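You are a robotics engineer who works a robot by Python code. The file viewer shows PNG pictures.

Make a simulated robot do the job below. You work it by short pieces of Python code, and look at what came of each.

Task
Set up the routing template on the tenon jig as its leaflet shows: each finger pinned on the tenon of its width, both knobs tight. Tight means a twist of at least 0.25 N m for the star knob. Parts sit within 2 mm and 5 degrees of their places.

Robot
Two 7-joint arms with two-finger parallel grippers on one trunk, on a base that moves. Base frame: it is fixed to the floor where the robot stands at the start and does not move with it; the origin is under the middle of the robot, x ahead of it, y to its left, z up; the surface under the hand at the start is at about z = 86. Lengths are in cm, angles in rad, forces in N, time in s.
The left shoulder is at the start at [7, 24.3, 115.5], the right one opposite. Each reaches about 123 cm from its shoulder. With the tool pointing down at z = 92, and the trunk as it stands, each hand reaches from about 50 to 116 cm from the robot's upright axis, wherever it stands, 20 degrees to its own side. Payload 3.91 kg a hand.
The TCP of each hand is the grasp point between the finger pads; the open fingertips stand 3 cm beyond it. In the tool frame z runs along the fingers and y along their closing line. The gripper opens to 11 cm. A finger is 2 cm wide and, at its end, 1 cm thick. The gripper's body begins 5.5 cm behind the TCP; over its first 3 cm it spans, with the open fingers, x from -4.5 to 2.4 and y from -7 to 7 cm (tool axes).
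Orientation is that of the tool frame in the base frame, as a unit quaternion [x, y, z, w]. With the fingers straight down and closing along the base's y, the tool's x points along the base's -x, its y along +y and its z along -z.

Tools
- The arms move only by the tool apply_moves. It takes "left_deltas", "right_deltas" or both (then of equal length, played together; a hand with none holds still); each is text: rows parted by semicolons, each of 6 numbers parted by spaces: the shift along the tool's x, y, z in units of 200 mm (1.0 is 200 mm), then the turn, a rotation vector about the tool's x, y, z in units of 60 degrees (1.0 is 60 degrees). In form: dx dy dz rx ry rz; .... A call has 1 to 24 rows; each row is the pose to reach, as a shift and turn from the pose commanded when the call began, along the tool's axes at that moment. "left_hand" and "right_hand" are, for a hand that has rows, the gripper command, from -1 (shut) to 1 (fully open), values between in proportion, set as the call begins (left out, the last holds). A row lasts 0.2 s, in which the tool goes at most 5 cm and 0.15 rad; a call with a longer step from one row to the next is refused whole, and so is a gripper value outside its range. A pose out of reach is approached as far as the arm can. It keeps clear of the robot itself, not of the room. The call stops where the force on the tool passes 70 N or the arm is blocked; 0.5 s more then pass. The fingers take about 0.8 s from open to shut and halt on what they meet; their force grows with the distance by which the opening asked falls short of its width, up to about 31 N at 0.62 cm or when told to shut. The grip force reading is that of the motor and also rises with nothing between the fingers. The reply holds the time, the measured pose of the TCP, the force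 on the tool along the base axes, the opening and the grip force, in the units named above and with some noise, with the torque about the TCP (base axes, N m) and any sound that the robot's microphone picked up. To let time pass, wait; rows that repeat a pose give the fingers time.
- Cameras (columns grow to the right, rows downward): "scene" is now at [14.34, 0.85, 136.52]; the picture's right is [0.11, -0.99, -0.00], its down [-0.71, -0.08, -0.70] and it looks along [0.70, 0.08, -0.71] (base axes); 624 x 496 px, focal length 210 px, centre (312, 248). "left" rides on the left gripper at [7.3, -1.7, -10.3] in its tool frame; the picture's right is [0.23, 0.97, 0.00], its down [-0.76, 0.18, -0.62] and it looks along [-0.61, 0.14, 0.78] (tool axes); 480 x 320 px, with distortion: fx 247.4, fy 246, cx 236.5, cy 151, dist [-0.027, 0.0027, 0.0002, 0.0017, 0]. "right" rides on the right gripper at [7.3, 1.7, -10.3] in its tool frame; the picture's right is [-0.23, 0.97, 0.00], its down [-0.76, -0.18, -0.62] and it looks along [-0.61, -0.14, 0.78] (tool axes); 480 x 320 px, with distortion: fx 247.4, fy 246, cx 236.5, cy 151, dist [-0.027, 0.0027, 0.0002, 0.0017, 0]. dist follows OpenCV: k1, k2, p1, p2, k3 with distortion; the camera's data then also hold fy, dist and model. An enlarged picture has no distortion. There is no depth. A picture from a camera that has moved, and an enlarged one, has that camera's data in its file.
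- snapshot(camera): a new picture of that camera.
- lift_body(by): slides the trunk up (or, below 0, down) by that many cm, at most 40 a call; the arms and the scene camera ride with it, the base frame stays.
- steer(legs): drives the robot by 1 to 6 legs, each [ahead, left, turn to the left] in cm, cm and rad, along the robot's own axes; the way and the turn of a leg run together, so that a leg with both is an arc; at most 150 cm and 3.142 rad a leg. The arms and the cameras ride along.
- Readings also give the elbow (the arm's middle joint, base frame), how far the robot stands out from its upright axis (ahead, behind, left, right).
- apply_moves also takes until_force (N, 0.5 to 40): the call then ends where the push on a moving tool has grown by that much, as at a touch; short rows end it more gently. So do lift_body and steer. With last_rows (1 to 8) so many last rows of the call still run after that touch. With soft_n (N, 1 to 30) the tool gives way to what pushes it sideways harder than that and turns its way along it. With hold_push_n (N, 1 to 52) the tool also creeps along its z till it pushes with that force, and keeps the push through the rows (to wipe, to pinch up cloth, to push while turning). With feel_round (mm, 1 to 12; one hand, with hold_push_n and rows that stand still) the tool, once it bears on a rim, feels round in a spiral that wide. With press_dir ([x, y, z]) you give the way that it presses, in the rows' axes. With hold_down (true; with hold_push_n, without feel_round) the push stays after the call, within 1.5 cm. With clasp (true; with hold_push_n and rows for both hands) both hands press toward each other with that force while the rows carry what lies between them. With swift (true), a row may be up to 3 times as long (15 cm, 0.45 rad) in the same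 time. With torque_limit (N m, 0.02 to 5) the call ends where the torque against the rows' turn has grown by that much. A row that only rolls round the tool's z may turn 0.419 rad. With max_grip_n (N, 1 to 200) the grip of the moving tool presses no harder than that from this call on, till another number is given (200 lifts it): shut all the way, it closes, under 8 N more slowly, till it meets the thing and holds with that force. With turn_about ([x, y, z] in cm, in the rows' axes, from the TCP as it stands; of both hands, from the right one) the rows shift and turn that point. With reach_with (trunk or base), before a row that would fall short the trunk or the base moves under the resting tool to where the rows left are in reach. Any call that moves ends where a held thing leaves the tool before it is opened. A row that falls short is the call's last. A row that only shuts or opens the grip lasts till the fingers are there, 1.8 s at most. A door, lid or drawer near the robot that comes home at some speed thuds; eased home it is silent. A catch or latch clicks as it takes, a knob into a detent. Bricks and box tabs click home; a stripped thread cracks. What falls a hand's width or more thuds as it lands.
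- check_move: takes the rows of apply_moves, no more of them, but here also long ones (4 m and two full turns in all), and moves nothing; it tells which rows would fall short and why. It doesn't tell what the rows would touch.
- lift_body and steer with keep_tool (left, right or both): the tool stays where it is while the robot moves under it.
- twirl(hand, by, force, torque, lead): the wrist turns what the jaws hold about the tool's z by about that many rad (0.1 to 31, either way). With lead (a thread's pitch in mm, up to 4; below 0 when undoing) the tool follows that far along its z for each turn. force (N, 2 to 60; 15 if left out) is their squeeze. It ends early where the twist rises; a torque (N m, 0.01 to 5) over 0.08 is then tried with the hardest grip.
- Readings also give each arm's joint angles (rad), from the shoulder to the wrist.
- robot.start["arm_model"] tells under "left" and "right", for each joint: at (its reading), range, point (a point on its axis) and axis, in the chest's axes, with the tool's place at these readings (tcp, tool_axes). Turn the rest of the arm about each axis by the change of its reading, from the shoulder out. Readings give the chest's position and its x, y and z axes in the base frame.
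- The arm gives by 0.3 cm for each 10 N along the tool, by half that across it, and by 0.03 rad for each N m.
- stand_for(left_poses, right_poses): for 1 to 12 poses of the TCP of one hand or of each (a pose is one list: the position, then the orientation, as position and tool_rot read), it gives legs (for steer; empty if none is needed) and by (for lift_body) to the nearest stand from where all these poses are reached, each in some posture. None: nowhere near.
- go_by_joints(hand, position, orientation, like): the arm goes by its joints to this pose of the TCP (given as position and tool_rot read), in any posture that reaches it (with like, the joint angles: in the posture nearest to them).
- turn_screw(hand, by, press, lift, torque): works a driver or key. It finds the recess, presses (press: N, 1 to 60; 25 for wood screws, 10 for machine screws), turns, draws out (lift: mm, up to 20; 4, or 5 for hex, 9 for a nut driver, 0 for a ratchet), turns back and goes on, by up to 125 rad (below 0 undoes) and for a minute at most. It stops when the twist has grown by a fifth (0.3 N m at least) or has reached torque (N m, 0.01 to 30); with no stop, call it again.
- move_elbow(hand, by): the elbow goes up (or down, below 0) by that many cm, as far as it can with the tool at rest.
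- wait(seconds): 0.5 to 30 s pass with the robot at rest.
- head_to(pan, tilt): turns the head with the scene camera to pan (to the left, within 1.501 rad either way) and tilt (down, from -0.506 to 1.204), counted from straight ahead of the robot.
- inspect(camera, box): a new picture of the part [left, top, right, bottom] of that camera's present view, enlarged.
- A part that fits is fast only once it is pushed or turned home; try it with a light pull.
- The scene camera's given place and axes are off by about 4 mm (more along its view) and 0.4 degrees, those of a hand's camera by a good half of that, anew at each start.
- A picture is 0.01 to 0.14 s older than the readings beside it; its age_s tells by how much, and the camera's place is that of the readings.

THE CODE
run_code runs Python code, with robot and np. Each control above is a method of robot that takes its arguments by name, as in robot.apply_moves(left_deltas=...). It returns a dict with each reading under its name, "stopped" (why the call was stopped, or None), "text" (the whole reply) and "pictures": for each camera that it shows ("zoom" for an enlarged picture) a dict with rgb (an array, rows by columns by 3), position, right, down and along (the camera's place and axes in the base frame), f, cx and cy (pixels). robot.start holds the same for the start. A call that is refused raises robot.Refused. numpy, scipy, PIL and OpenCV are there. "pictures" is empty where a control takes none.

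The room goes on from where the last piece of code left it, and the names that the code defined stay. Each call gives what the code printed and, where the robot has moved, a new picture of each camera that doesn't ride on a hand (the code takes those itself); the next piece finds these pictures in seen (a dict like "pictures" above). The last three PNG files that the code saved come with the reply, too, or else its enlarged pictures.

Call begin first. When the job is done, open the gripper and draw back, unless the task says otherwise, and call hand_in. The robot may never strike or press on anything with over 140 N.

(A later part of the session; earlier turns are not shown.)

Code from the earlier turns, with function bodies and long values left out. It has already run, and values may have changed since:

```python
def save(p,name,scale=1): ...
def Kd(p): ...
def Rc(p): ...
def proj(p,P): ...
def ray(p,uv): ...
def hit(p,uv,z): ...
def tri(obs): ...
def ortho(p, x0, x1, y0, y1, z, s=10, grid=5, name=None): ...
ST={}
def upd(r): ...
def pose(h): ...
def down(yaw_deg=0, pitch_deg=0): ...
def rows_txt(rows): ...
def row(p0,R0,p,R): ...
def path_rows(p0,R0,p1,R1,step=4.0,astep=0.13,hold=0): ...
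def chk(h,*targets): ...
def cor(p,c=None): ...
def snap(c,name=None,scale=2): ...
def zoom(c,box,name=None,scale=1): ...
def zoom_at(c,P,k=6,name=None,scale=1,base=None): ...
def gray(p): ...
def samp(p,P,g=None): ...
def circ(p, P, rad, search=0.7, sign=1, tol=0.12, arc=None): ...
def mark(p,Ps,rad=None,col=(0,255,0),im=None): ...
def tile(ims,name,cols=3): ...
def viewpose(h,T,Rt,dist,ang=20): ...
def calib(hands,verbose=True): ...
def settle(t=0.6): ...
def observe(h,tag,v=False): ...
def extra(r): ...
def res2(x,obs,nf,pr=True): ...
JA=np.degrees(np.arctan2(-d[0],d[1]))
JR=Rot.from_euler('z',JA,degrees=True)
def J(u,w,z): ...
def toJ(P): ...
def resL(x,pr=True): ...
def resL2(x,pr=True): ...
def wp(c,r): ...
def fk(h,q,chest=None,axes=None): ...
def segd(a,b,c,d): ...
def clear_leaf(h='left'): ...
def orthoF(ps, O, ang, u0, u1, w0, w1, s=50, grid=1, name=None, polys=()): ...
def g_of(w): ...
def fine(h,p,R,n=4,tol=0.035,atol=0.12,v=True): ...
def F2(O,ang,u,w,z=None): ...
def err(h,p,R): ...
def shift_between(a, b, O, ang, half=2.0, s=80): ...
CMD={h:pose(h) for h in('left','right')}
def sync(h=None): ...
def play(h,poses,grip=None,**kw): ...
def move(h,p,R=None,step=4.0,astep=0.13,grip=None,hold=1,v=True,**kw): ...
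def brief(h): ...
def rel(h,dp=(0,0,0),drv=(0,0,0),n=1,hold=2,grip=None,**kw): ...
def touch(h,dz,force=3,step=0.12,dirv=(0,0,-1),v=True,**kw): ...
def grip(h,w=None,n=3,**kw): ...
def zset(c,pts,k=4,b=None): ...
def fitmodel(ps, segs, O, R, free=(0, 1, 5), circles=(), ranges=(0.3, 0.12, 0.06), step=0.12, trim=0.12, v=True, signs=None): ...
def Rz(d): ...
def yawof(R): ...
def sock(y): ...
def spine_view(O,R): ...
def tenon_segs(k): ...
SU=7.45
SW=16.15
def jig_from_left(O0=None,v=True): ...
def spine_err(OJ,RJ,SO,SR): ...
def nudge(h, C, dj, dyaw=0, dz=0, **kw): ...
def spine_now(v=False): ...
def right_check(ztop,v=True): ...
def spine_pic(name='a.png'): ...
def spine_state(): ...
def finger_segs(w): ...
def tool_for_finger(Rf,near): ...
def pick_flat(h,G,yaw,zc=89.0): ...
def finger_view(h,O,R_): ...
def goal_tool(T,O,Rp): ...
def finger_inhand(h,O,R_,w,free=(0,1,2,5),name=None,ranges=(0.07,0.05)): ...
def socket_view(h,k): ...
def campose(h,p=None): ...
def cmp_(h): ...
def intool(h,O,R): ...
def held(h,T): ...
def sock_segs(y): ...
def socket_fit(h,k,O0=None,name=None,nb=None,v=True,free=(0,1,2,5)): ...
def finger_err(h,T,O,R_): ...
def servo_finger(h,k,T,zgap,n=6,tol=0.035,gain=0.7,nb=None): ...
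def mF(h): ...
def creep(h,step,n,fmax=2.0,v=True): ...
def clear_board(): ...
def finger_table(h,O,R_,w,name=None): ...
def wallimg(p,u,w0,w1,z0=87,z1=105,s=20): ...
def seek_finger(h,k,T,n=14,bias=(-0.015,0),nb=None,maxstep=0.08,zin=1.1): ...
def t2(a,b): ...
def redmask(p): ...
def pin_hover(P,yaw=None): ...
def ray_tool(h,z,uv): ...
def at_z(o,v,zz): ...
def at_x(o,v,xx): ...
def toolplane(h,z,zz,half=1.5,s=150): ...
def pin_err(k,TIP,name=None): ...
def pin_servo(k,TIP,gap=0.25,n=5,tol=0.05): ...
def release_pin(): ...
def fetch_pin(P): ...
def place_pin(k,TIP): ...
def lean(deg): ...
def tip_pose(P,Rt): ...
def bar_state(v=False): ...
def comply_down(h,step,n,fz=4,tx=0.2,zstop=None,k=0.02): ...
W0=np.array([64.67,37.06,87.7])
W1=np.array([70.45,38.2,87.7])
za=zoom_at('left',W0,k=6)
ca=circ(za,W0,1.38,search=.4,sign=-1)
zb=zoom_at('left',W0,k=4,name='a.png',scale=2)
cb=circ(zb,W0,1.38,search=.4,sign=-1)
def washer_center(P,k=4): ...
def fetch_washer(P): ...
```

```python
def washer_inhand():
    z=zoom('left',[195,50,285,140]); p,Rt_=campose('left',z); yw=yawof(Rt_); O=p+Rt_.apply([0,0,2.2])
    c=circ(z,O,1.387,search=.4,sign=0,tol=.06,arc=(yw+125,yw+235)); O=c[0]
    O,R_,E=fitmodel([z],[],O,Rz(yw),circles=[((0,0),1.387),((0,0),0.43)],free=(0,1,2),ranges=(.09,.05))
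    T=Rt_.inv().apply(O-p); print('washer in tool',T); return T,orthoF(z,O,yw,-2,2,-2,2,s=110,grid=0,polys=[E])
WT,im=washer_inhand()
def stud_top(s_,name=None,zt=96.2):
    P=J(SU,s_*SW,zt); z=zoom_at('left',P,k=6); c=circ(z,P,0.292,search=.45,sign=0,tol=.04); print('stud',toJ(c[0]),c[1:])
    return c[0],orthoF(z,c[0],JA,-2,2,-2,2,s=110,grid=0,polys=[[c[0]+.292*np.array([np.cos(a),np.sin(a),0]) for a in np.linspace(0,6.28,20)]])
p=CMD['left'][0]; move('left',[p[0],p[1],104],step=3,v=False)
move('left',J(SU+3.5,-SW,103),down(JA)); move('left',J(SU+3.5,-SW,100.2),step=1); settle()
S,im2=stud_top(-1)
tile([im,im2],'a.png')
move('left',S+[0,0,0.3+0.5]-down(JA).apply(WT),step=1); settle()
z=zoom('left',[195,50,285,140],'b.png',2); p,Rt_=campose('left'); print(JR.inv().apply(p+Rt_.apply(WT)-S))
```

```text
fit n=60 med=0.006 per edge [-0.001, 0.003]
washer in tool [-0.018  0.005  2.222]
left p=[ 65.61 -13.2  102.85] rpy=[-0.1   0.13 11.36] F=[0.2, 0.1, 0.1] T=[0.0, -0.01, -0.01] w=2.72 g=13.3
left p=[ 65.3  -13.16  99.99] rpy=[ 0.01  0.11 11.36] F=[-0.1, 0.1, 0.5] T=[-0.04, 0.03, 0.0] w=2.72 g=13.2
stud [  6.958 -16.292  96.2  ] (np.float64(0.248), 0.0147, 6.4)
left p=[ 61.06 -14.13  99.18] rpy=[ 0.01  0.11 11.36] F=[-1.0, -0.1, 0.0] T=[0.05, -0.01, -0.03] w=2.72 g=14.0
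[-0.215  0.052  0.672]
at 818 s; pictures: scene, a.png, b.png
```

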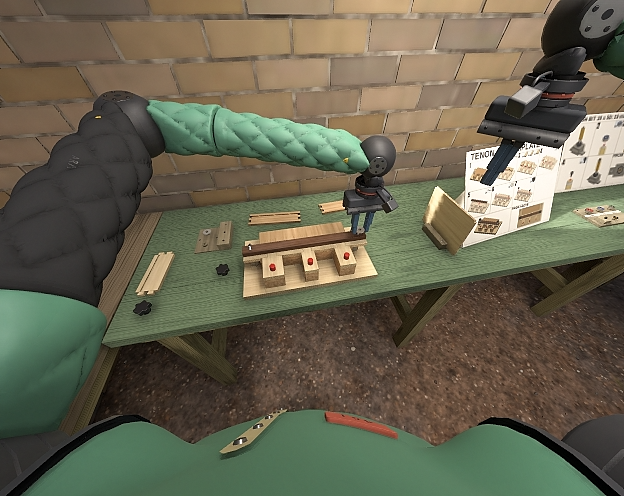

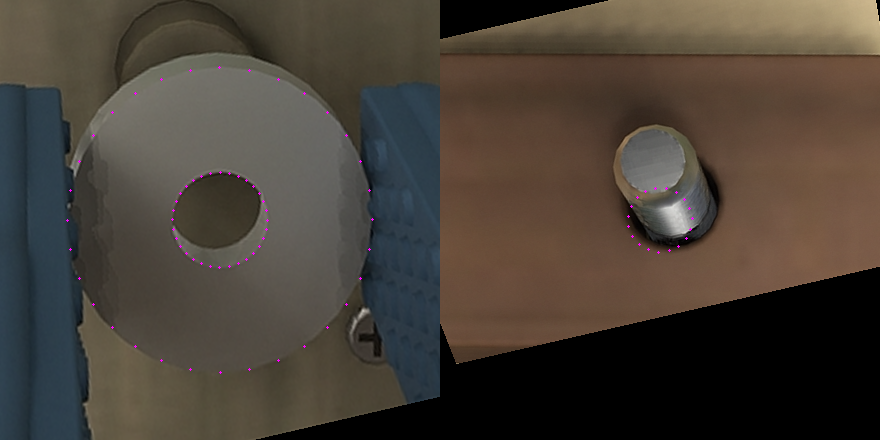

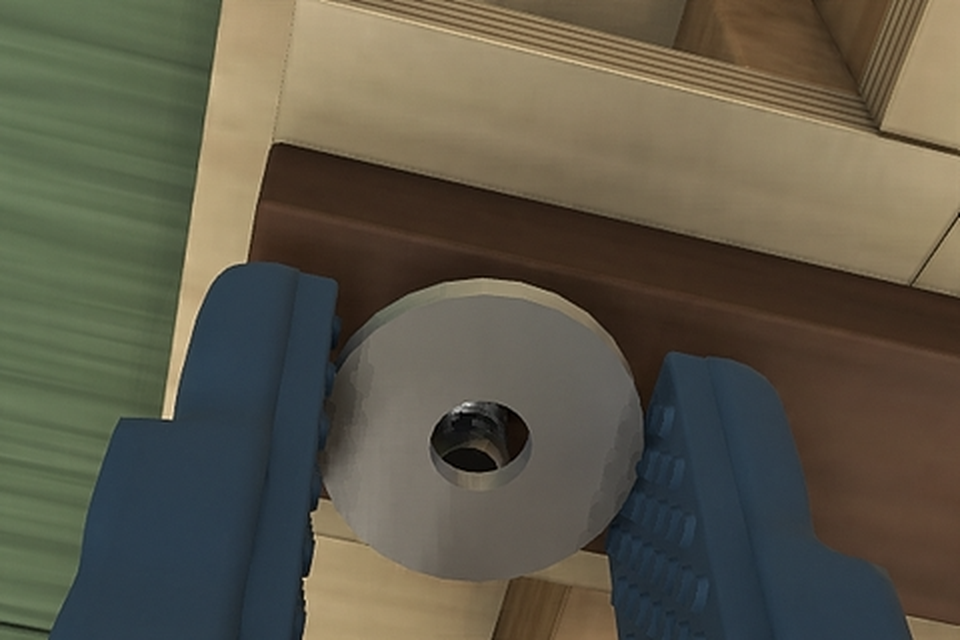

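```python
S=J(7.50,-16.23,96.2)
def washer_pos():
    p,Rt_=campose('left'); return p+Rt_.apply(WT)
def washer_pic(S,name='a.png'):
    z=zoom('left',[205,75,275,135]); p,Rt_=campose('left',z); Wc=p+Rt_.apply(WT)
    ring=lambda C,r:[C+r*np.array([np.cos(a),np.sin(a),0]) for a in np.linspace(0,6.28,24)]
    O=np.r_[Wc[:2],S[2]]; print('washer-stud(est)',JR.inv().apply(Wc-S))
    return orthoF(z,O,JA,-1.2,1.2,-1.2,1.2,s=250,grid=.2,polys=[ring(O,.292)],name=name)
e=JR.inv().apply(washer_pos()-S); nudge('left',washer_pos(),-e[:2],0,0.5-e[2]); settle(); washer_pic(S);
```

```text
washer-stud(est) [0.063 0.156 0.506]
at 820 s; pictures: scene, a.png
```

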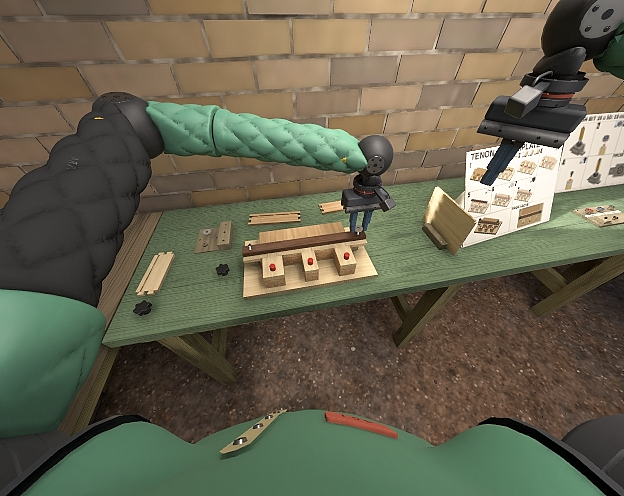

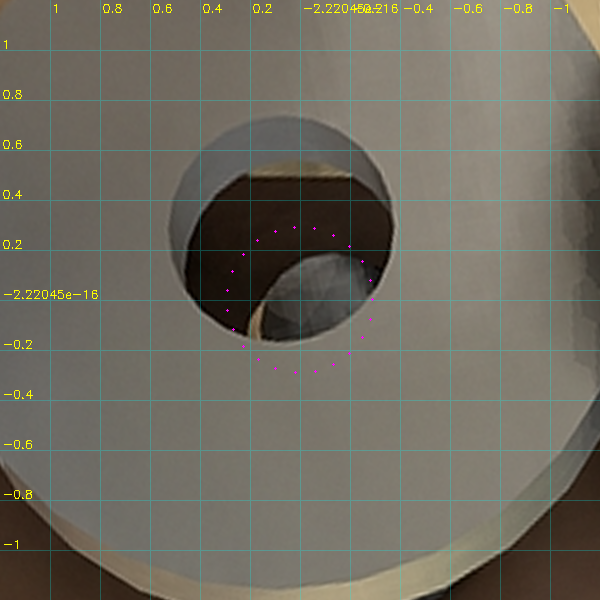

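```python
def washer_servo(S,n=5,tol=0.06,gap=0.45):
    for i in range(n):
        e=JR.inv().apply(washer_pos()-S); print('e',e)
        if abs(e[:2]).max()<tol: break
        if i<n-1: nudge('left',washer_pos(),-0.6*e[:2],0,0.7*(gap-e[2]) if abs(gap-e[2])>0.12 else 0); settle(0.5)
S=J(7.47,-16.22,96.2); washer_servo(S); ims=[washer_pic(S,None)]
for i in range(3):
    rel('left',[0,0,-0.13],hold=4); print(mF('left')); ims.append(washer_pic(S,None))
    if mF('left')[2]>1: break
tile(ims,'a.png',2)
```

```text
e [0.093 0.146 0.506]
e [-0.031  0.109  0.574]
e [ 0.191 -0.145  0.484]
e [-0.022 -0.007  0.579]
washer-stud(est) [-0.022 -0.007  0.579]
[-0.06  0.02  0.11]
washer-stud(est) [-0.024 -0.011  0.428]
[ 0.03  0.39 -0.05]
washer-stud(est) [-0.08   0.111  0.277]
[-0.25 -0.02 -0.01]
washer-stud(est) [-0.061  0.108  0.227]
at 827 s; pictures: scene, a.png
```

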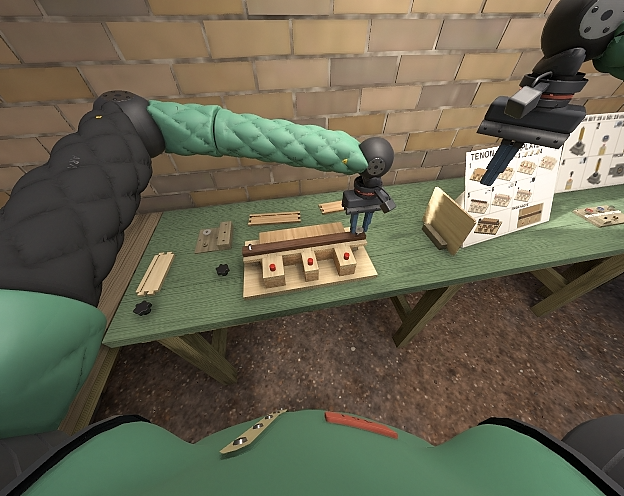

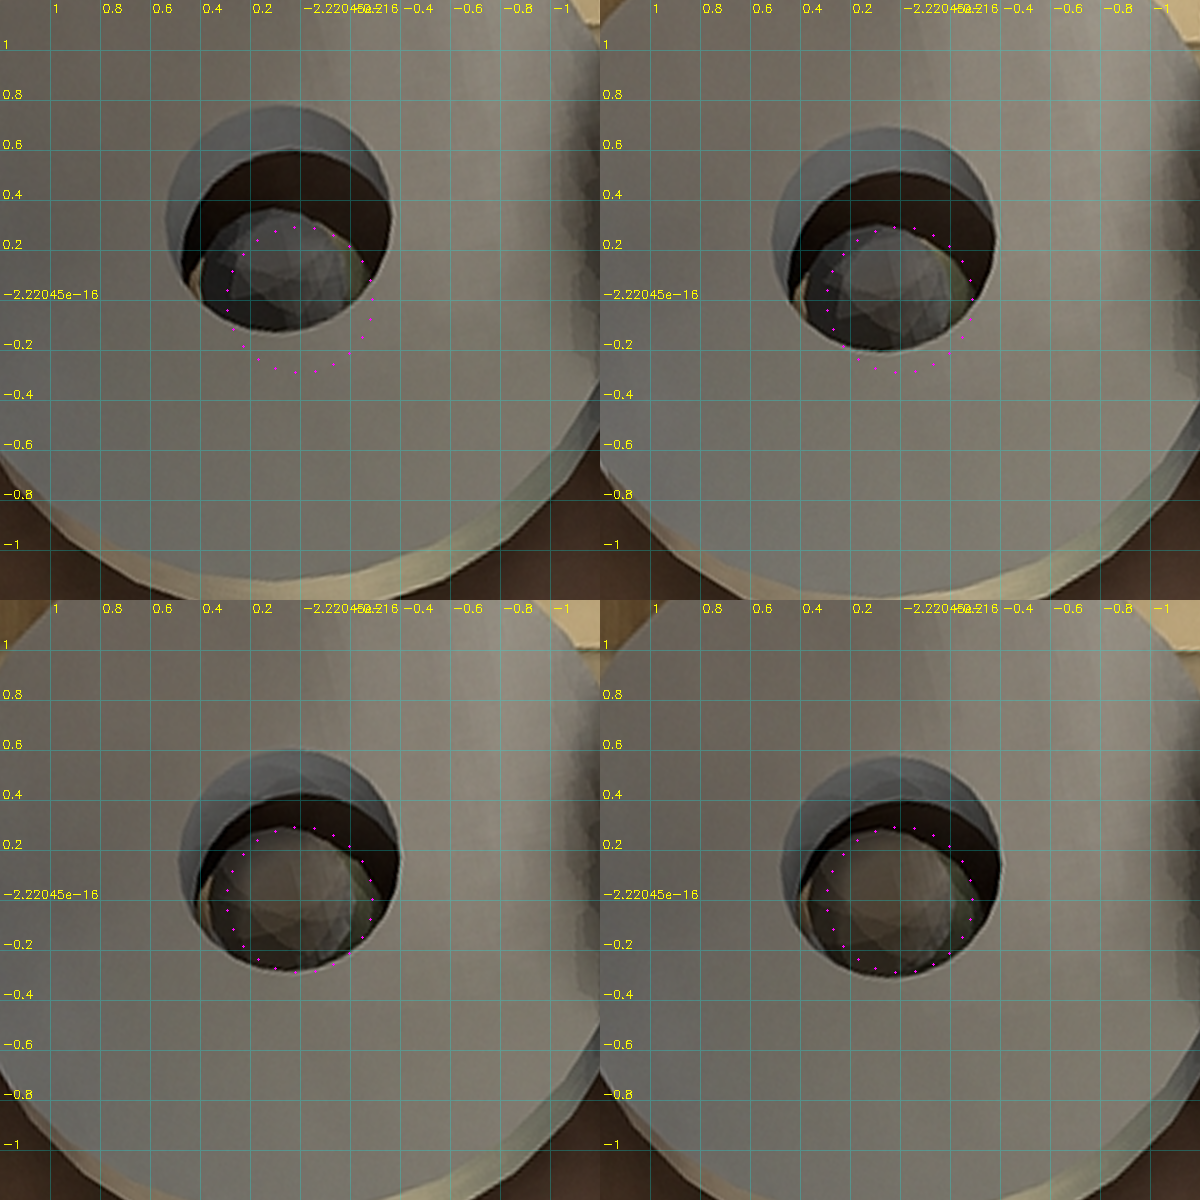

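```python
nudge('left',washer_pos(),[0,0.04],0,-0.1)
comply_down('left',0.15,4,fz=2); im=washer_pic(S,'a.png')
zoom_at('scene',S,name='b.png');
```

```text
98.30 [-0.49  0.54 -0.2 ] [0.03, 0.01, 0.02]
97.99 [ 0.14  0.37 -0.36] [-0.01, 0.0, -0.04]
97.87 [-0.04 -0.64  0.1 ] [0.01, 0.0, -0.04]
97.82 [-0.48 -0.42  0.13] [-0.02, 0.04, -0.02]
washer-stud(est) [ 0.008  0.155 -0.606]
at 832 s; pictures: scene, a.png, b.png
```

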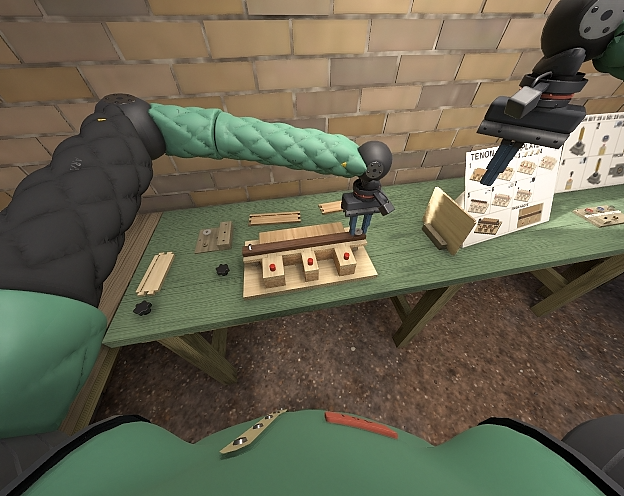

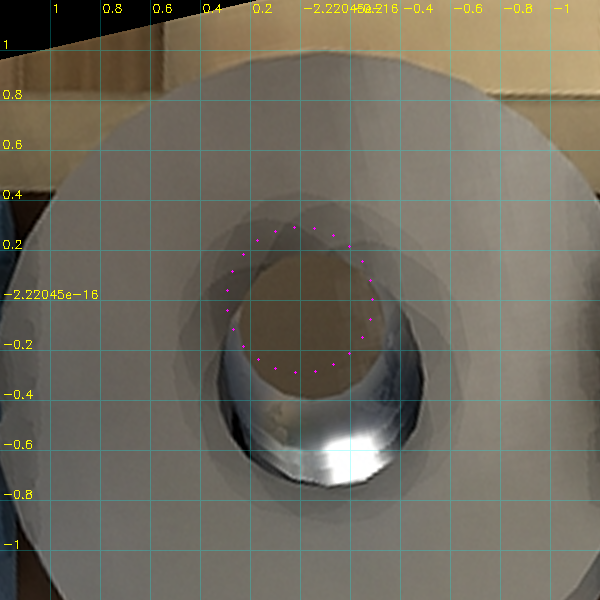

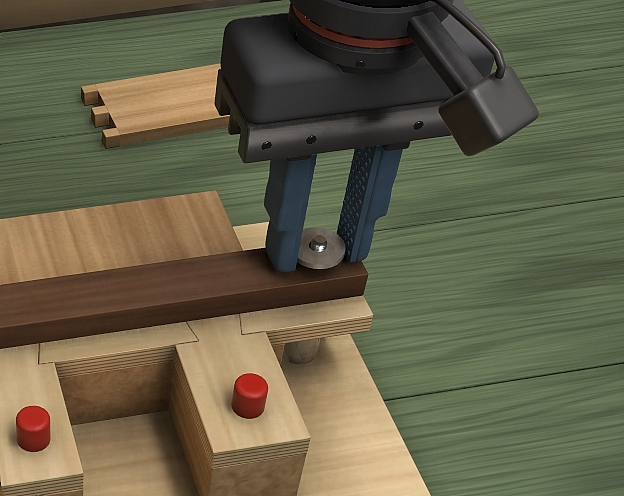

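```python
comply_down('left',0.12,6,fz=1.5)
print(brief('left')); grip('left',4.0,n=4); rel('left',[0,0,5],n=4); settle()
z=zoom_at('left',J(SU,-SW,95),name='a.png',scale=2); zoom_at('scene',S,name='b.png');
```

```text
97.68 [-0.25  0.49  0.06] [0.03, 0.01, -0.01]
97.36 [-0.65  0.28  0.51] [-0.04, 0.03, -0.01]
97.50 [ 0.81 -0.19  1.33] [0.04, -0.04, 0.0]
97.50 [-0.34 -0.09  4.12] [0.05, -0.03, 0.0]
left p=[ 61.72 -13.85  97.63] rpy=[ 0.    0.   11.36] F=[-0.3, 0.6, 3.6] T=[0.05, -0.03, 0.0] w=2.72 g=13.5
grip left p=[ 61.73 -13.84  97.64] rpy=[ 0.01  0.11 11.36] F=[-0.6, 0.7, 2.3] T=[-0.01, -0.01, -0.01] w=4.03 g=0.0 []
at 840 s; pictures: scene, a.png, b.png
```

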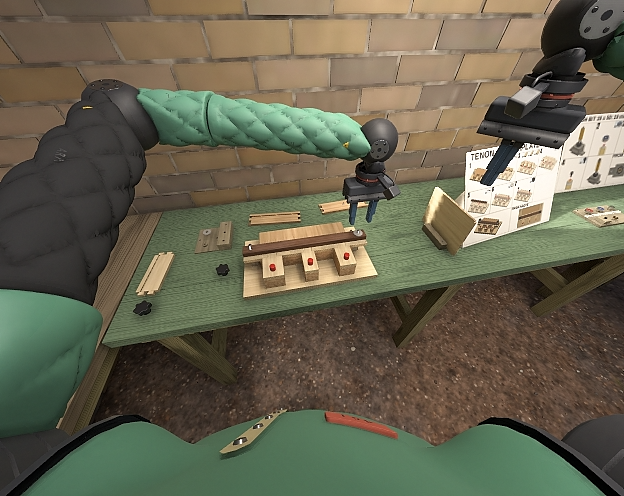

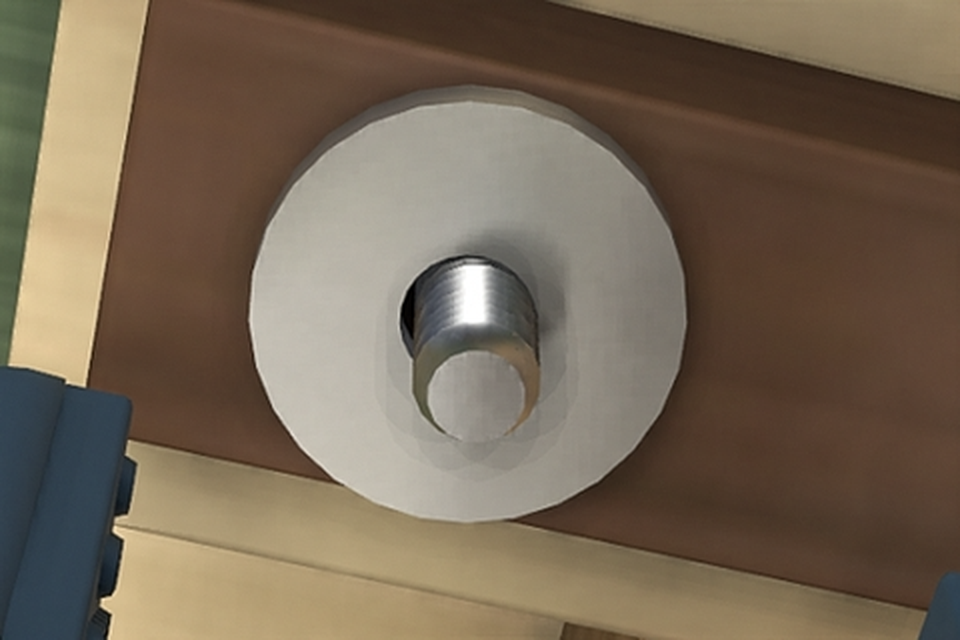

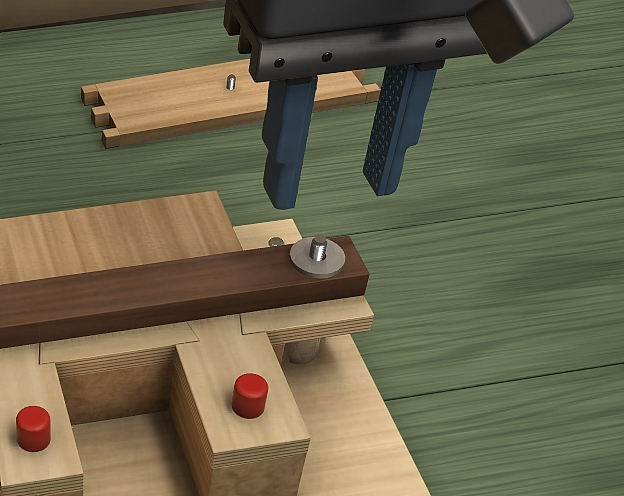

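```python
move('left',J(12,0,106),down(JA),v=False); move('left',[W1[0],W1[1],102],down(JA),v=False)
move('left',[W1[0],W1[1],92.3],step=1.5,until_force=4); settle()
zt,zg=fetch_washer(W1); WT,im=washer_inhand()
p=CMD['left'][0]; move('left',[p[0],p[1],104],step=3,v=False)
move('left',J(SU+3.5,SW,103),down(JA)); move('left',J(SU+3.5,SW,100.2),step=1); settle()
z=zoom_at('left',J(SU,SW,96.2),k=6)
im2=orthoF(z,J(SU,SW,96.2),JA,-1.1,1.1,-1.1,1.1,s=250,grid=.25)
tile([im,im2],'a.png')
```

```text
left p=[70.43 38.42 92.27] rpy=[-0.02 -0.23 11.36] F=[0.1, -0.7, -1.1] T=[-0.01, -0.01, -0.01] w=4.04 g=0.0
tool-washer [-0.14   0.276  4.57 ] (np.float64(1.386), 0.0008, 6.3)
touch left p=[70.51 38.13 90.53] rpy=[-0.02 -0.23 11.36] F=[0.8, 0.3, -0.1] T=[0.02, 0.01, 0.0] w=4.04 g=0.0
touch left p=[70.49 38.1  89.53] rpy=[-0.02 -0.23 11.36] F=[1.2, 0.0, 1.1] T=[0.0, 0.03, 0.0] w=4.04 g=0.0 STOP: stopped in row 8 (left hand): the force on the tool changed by as much as was asked; the c
tray touch 89.4920901931028
grip left p=[70.61 38.07 89.88] rpy=[ 0.13  0.1  11.48] F=[-0.5, 1.2, 0.6] T=[-0.02, -0.01, 0.01] w=2.72 g=14.5 []
89.80061208892147
left p=[70.49 38.15 92.47] rpy=[ 0.13  0.1  11.48] F=[0.7, -0.1, -0.4] T=[-0.01, 0.0, 0.0] w=2.72 g=14.6
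fit n=57 med=0.005 per edge [-0.003, 0.003]
washer in tool [-0.157  0.009  2.193]
left p=[ 58.93  18.8  102.97] rpy=[ 0.01  0.11 11.48] F=[0.5, 0.5, 0.3] T=[-0.05, -0.01, 0.02] w=2.72 g=13.8
left p=[ 58.75  18.36 100.26] rpy=[ 0.13  0.1  11.36] F=[-0.7, 0.5, 0.1] T=[0.01, -0.01, -0.02] w=2.72 g=14.7
at 866 s; pictures: scene, a.png
```

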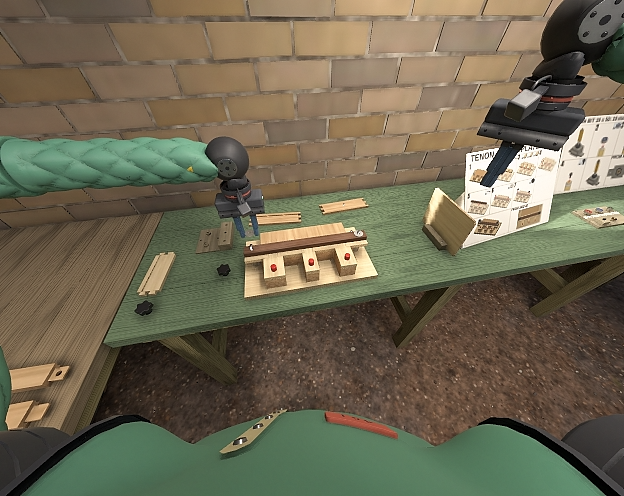

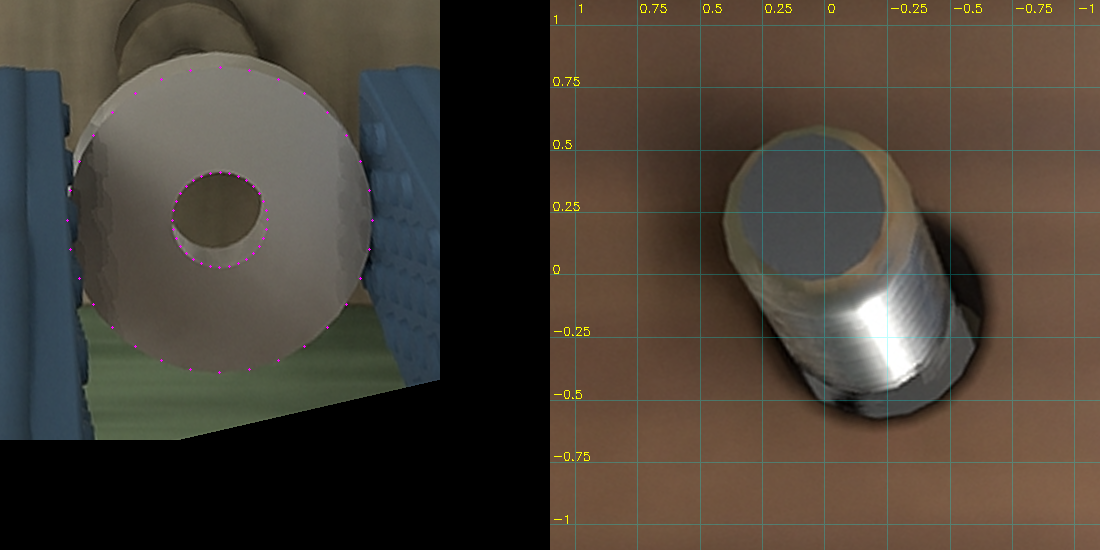

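```python
S=J(SU+0.27,SW+0.05,96.2)
move('left',S+[0,0,0.8]-down(JA).apply(WT),step=1); settle()
washer_servo(S,gap=0.45,n=5); washer_pic(S);
```

```text
left p=[55.46 17.63 99.32] rpy=[ 0.11 -0.01 11.48] F=[0.2, -0.2, 0.1] T=[0.01, 0.01, -0.01] w=2.72 g=14.6
e [ 0.005 -0.037  0.825]
washer-stud(est) [ 0.005 -0.037  0.825]
at 867 s; pictures: scene, a.png
```

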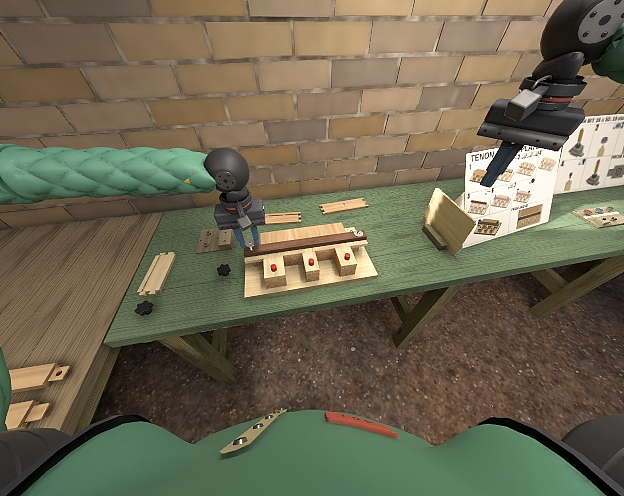

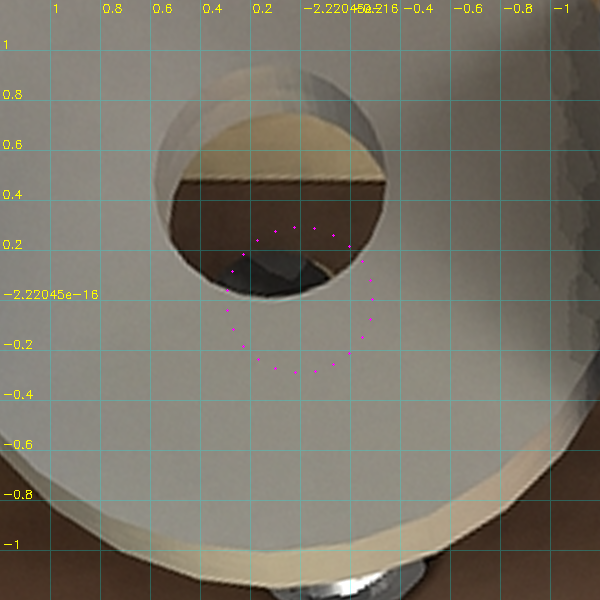

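```python
S=S+JR.apply([-0.09,0.06,0]); e=JR.inv().apply(washer_pos()-S); nudge('left',washer_pos(),-0.7*e[:2],0,-0.35); settle()
ims=[washer_pic(S,None)]; washer_servo(S,gap=0.42,n=4); ims.append(washer_pic(S,None)); print(mF('left')); tile(ims,'a.png')
```

```text
washer-stud(est) [ 0.068 -0.032  0.63 ]
e [ 0.068 -0.032  0.63 ]
e [-0.035  0.012  0.446]
washer-stud(est) [-0.035  0.012  0.446]
[-0.3  -0.07 -0.12]
at 870 s; pictures: scene, a.png
```

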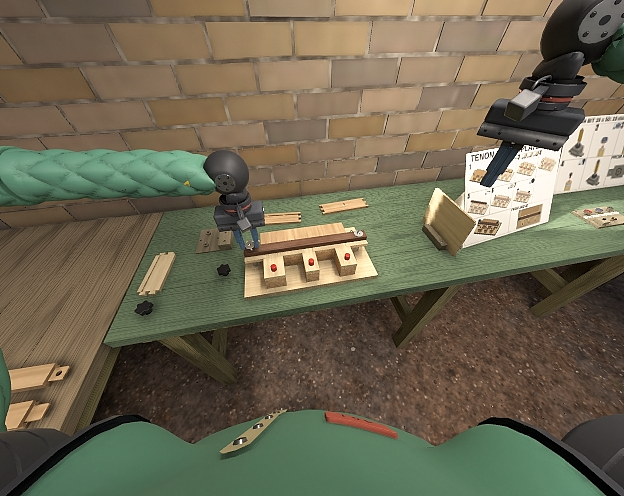

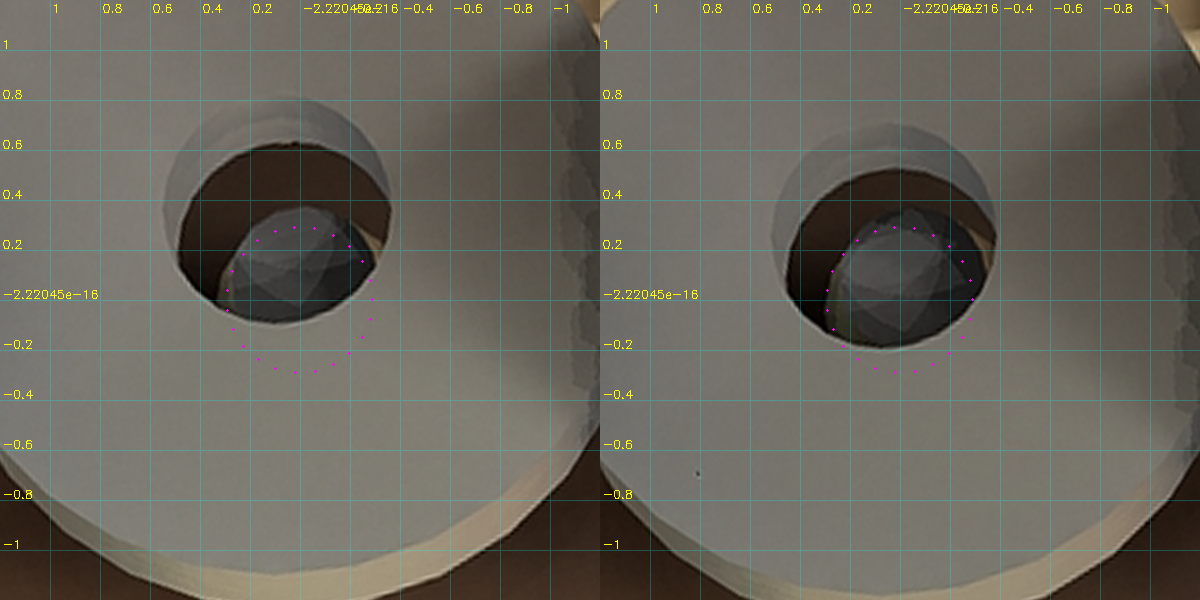

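```python
nudge('left',washer_pos(),[0.03,-0.03],0,-0.1)
comply_down('left',0.13,5,fz=1.5); washer_pic(S,'a.png')
zoom_at('scene',S,name='b.png');
```

```text
98.70 [-0.07 -0.02 -0.3 ] [0.02, 0.01, 0.0]
98.55 [-0.23 -0.29  0.64] [-0.02, -0.01, -0.01]
98.54 [-0.21 -0.22  3.34] [0.01, 0.0, -0.02]
washer-stud(est) [-0.021  0.054  0.151]
at 874 s; pictures: scene, a.png, b.png
```

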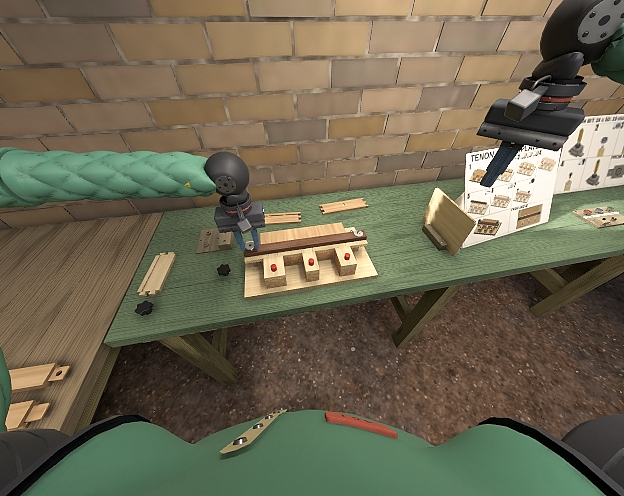

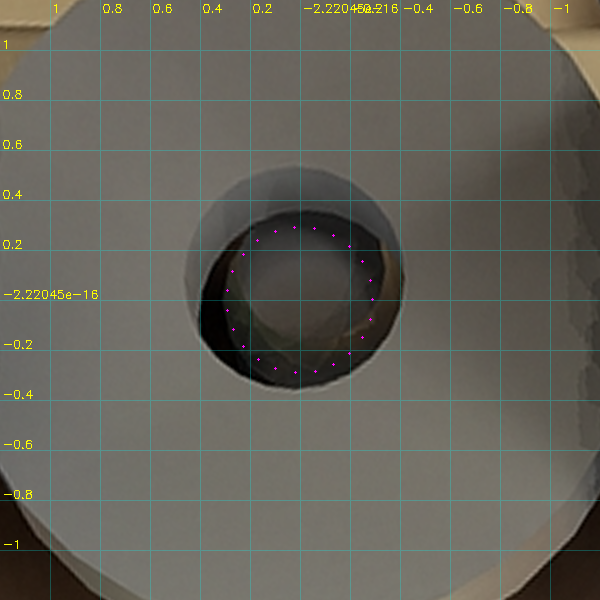

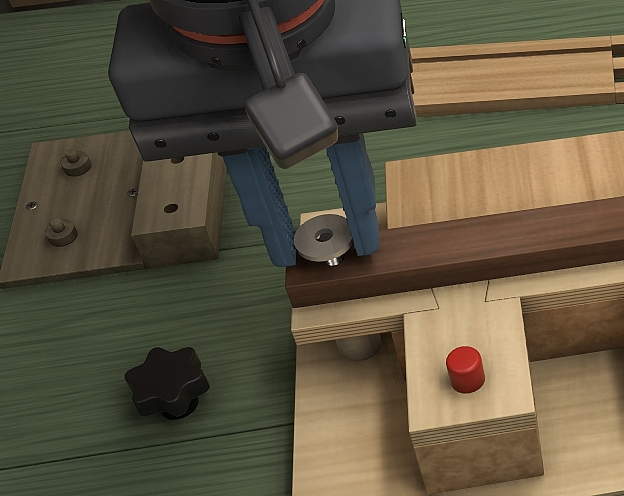

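```python
for i in range(4):
    nudge('left',washer_pos(),[0.05,-0.025],0,0); settle(0.5); print(mF('left'),campose('left')[0])
    if mF('left')[2]<1: break
washer_pic(S,'a.png');
```

```text
[ 0.86  0.08 -0.18] [55.437 17.893 98.392]
washer-stud(est) [ 0.068 -0.081 -0.001]
at 876 s; pictures: scene, a.png
```

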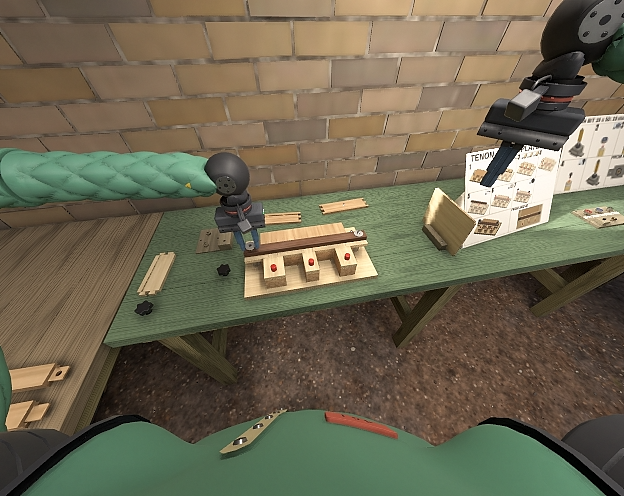

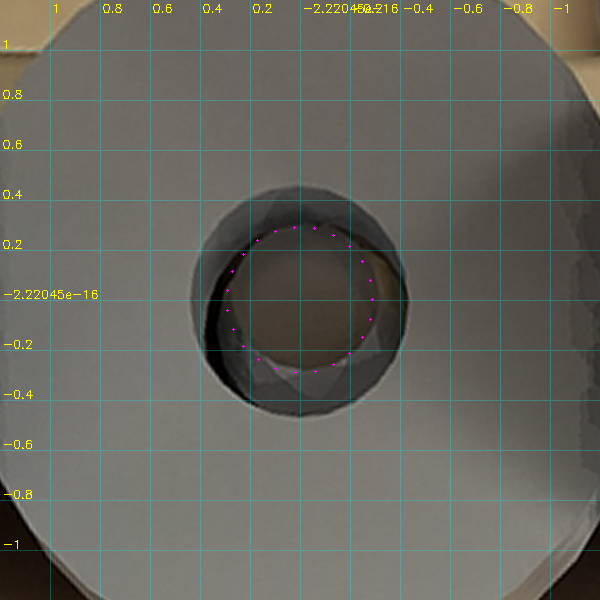

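```python
comply_down('left',0.14,9,fz=2)
zc=campose('left')[0][2]; print(zc)
if zc<97.7:
    grip('left',4.0,n=4); rel('left',[0,0,5],n=4); settle()
    z=zoom_at('left',J(SU,SW,95)); z2=zoom_at('scene',S); tile([np.asarray(z['rgb']),np.asarray(z2['rgb'])],'a.png')
    K0=np.array([53.2,27.2,89.0])
    move('left',[54,22,104],down(JA),v=False,grip=g_of(7)); move('left',[K0[0],K0[1],99],down(JA)); settle(); KA=zoom_at('left',K0,k=4.5)
    move('left',[K0[0],K0[1],99],down(JA+90)); settle(); KB=zoom_at('left',K0,k=4.5)
    tile([np.asarray(KA['rgb']),np.asarray(KB['rgb'])],'b.png')
    zoom_at('scene',[47,36,88],name='c.png',scale=1.5)
```

```text
98.35 [3.33 1.97 0.97] [0.07, -0.08, -0.04]
98.08 [3.24 2.37 0.68] [0.04, -0.05, 0.0]
97.97 [ 0.18  0.14 -0.31] [-0.04, -0.01, 0.01]
97.87 [-0.03 -0.17 -0.32] [-0.01, 0.04, 0.01]
97.73 [-0.25  0.12 -0.28] [-0.01, 0.0, 0.03]
97.56 [0.02 0.17 0.12] [0.03, 0.01, -0.02]
97.56 [-0.25 -0.15  2.97] [0.02, 0.03, 0.0]
97.5552482957862
grip left p=[55.42 17.87 97.57] rpy=[ 0.    0.   11.36] F=[0.3, -1.3, 4.2] T=[-0.02, -0.01, 0.01] w=3.99 g=0.1 []
left p=[52.94 27.   99.04] rpy=[ 0.13  0.1  11.36] F=[0.2, 0.0, -0.1] T=[-0.04, -0.01, 0.02] w=7.03 g=0.1
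left p=[53.2  27.37 99.08] rpy=[ -0.09  -0.07 101.77] F=[0.2, 0.1, -0.1] T=[0.01, 0.0, 0.02] w=7.03 g=0.0
at 893 s; pictures: scene, a.png, b.png, c.png
```

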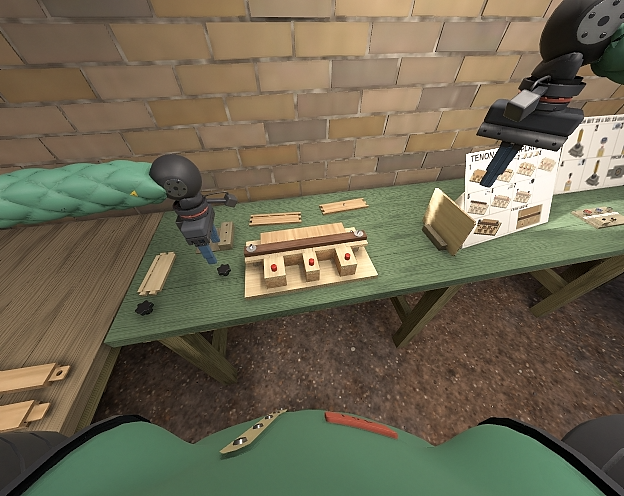

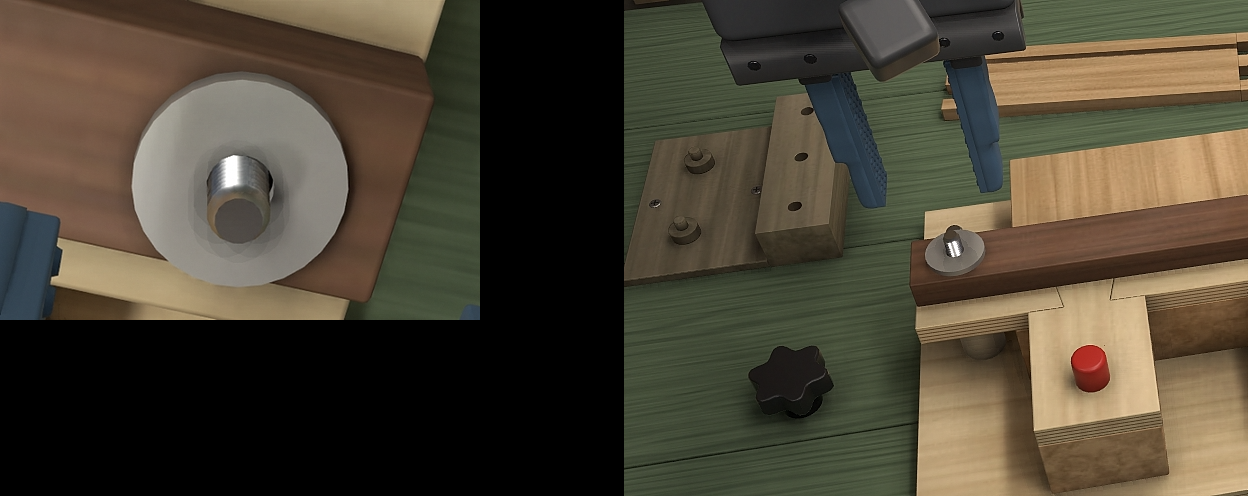

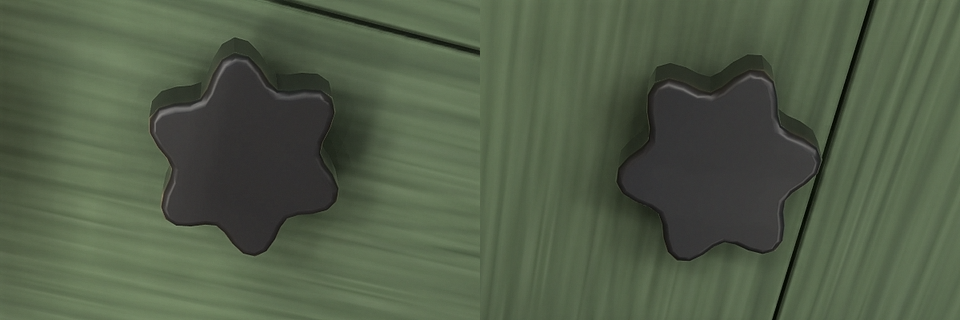

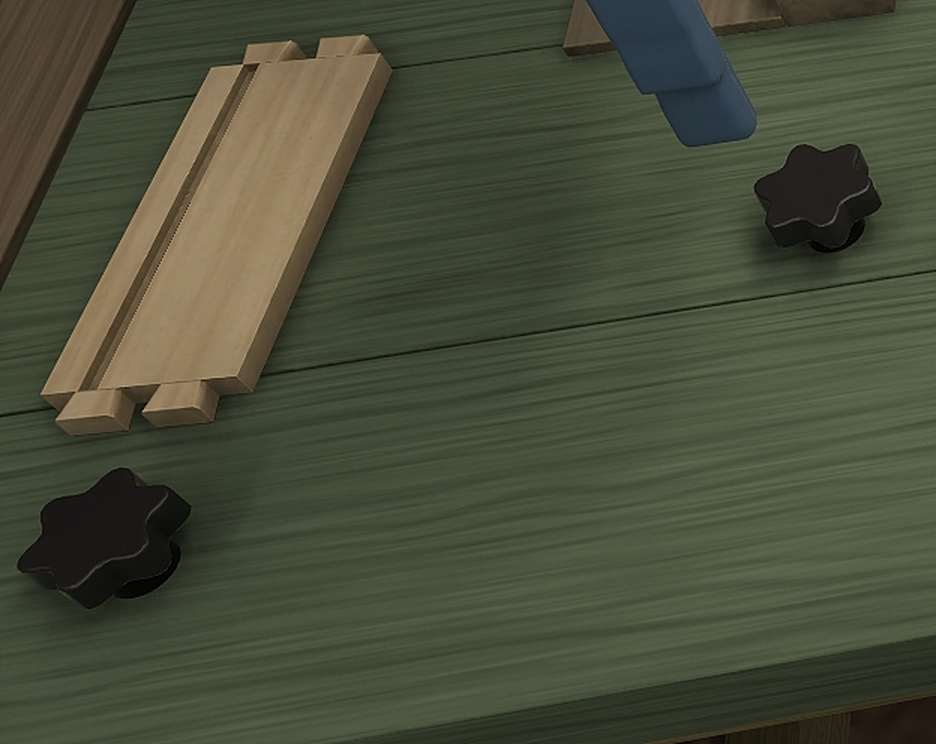

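```python
ta=np.array([(236,57),(331,100),(337,200),(254,254),(165,217),(150,120)]); tb=np.array([(657,82),(768,75),(819,163),(772,250),(680,260),(618,180)])-[480,0]
X,e=tri([(KA,ta.mean(0)),(KB,tb.mean(0))]); print(X,e)
for zt in (X[2],):
    print([np.round(hit(KA,t,zt)-X,2) for t in ta]); print([np.round(hit(KB,t,zt)-X,2) for t in tb])
tile([orthoF(q,X,0,-3,3,-3,3,s=100,grid=.5) for q in (KA,KB)],'a.png')
# side view with the tool tipped, to see hub and height
Rt=down(JA+90,-35); pv=viewpose('left',[K0[0],K0[1],87.5],Rt,24,22); print(pv,chk('left',(pv,Rt)))
```

```text
[53.129 27.33  88.911] [0.028, 0.028]
[array([-1.62, -0.96,  0.  ]), array([-1.66,  0.97,  0.  ]), array([0.  , 1.97, 0.  ]), array([1.71, 0.96, 0.  ]), array([ 1.73, -0.99,  0.  ]), array([ 0.08, -1.97,  0.  ])]
[array([ 1.69, -0.92,  0.  ]), array([-0.08, -1.86,  0.  ]), array([-1.67, -0.85,  0.  ]), array([-1.65,  1.06,  0.  ]), array([-0.06,  2.02,  0.  ]), array([1.67, 1.03, 0.  ])]
[54.837 19.124 96.321] every row is in reach
at 893 s; pictures: scene, a.png
```

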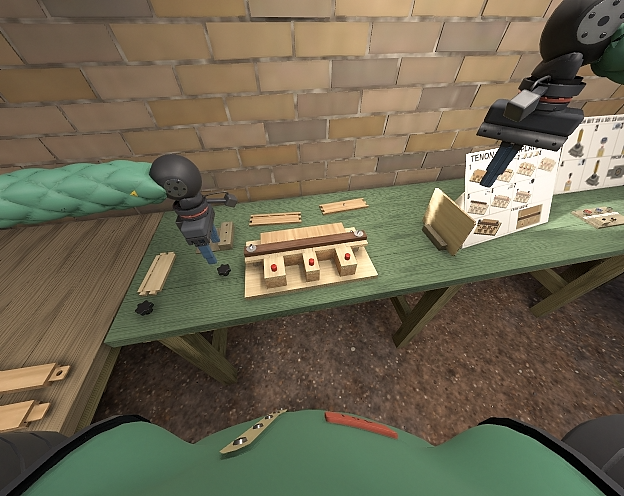

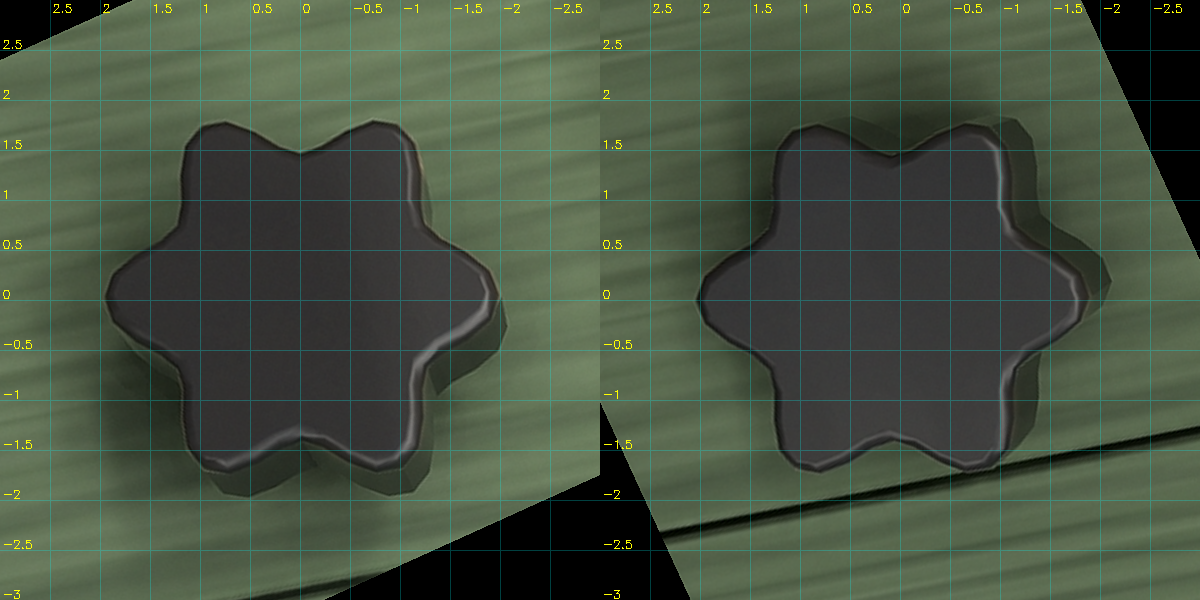

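```python
def star_pts(n=72):
    th=np.arange(n)*2*np.pi/n; r=1.70+0.26*np.cos(6*th); return np.stack([r*np.cos(th),r*np.sin(th),0*th],1)
def star_fit(z,O,ang,free=(0,1,5),name=None,v=False):
    # ang: direction of a lobe tip. uses the silhouette side facing away from the camera
    P=star_pts(); O=np.array(O,float); R_=Rz(ang)
    for rg in[(0.35,0.15),(0.08,0.05)]:
        d=R_.inv().apply(O-z['position'])[:2]; d/=np.linalg.norm(d); segs=[]
        for i in range(len(P)):
            a,b=P[i],P[(i+1)%len(P)]; t=(b-a)/np.linalg.norm(b-a); n=np.array([t[1],-t[0]])
            if n@d>0.0 and a[:2]@d>-0.9: segs.append((a,b))
        O,R_,E=fitmodel([z],segs,O,R_,free=free,ranges=rg,step=0.05,trim=0.02,v=v)
    im=orthoF(z,O,yawof(R_),-2.5,2.5,-2.5,2.5,s=100,grid=0,polys=[E],name=name)
    return O,yawof(R_),im
ims=[]
for q in (KA,KB):
    O,a,im=star_fit(q,X,90); print(O,a); ims.append(im)
move('left',[X[0],X[1],99],down(190),v=False); move('left',[X[0],X[1],99],down(270),grip=g_of(5.2)); print([l for l in ST['text'].split('\n') if 'allow' in l])
move('left',[X[0],X[1],93.5],step=1.5,until_force=4); settle()
z=zoom_at('left',X,k=4); O,a,im=star_fit(z,X,90); print(O,a,campose('left')[0]); ims.append(im)
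O2,a2,im=star_fit(z,O,a,free=(0,1,2,5)); print(O2,a2)
tile(ims,'a.png')
```

```text
[53.163 27.314 88.911] 90.51568252462614
[53.147 27.395 88.911] 90.46275082977638
left p=[53.19 27.5  99.1 ] rpy=[  0.08  -0.08 -89.68] F=[0.7, -0.5, 0.3] T=[-0.01, 0.0, 0.0] w=5.21 g=0.0
["left joints allow a turn about the tool's z of: [5.76, -0.175]"]
left p=[53.23 27.41 93.49] rpy=[  0.08   0.08 -89.84] F=[-0.4, -0.6, -0.3] T=[-0.02, 0.01, 0.0] w=5.21 g=0.0
[52.977 27.518 88.911] 89.96226916614577 [53.061 27.476 93.338]
[52.989 27.478 88.839] 89.86893188345374
at 902 s; pictures: scene, a.png
```

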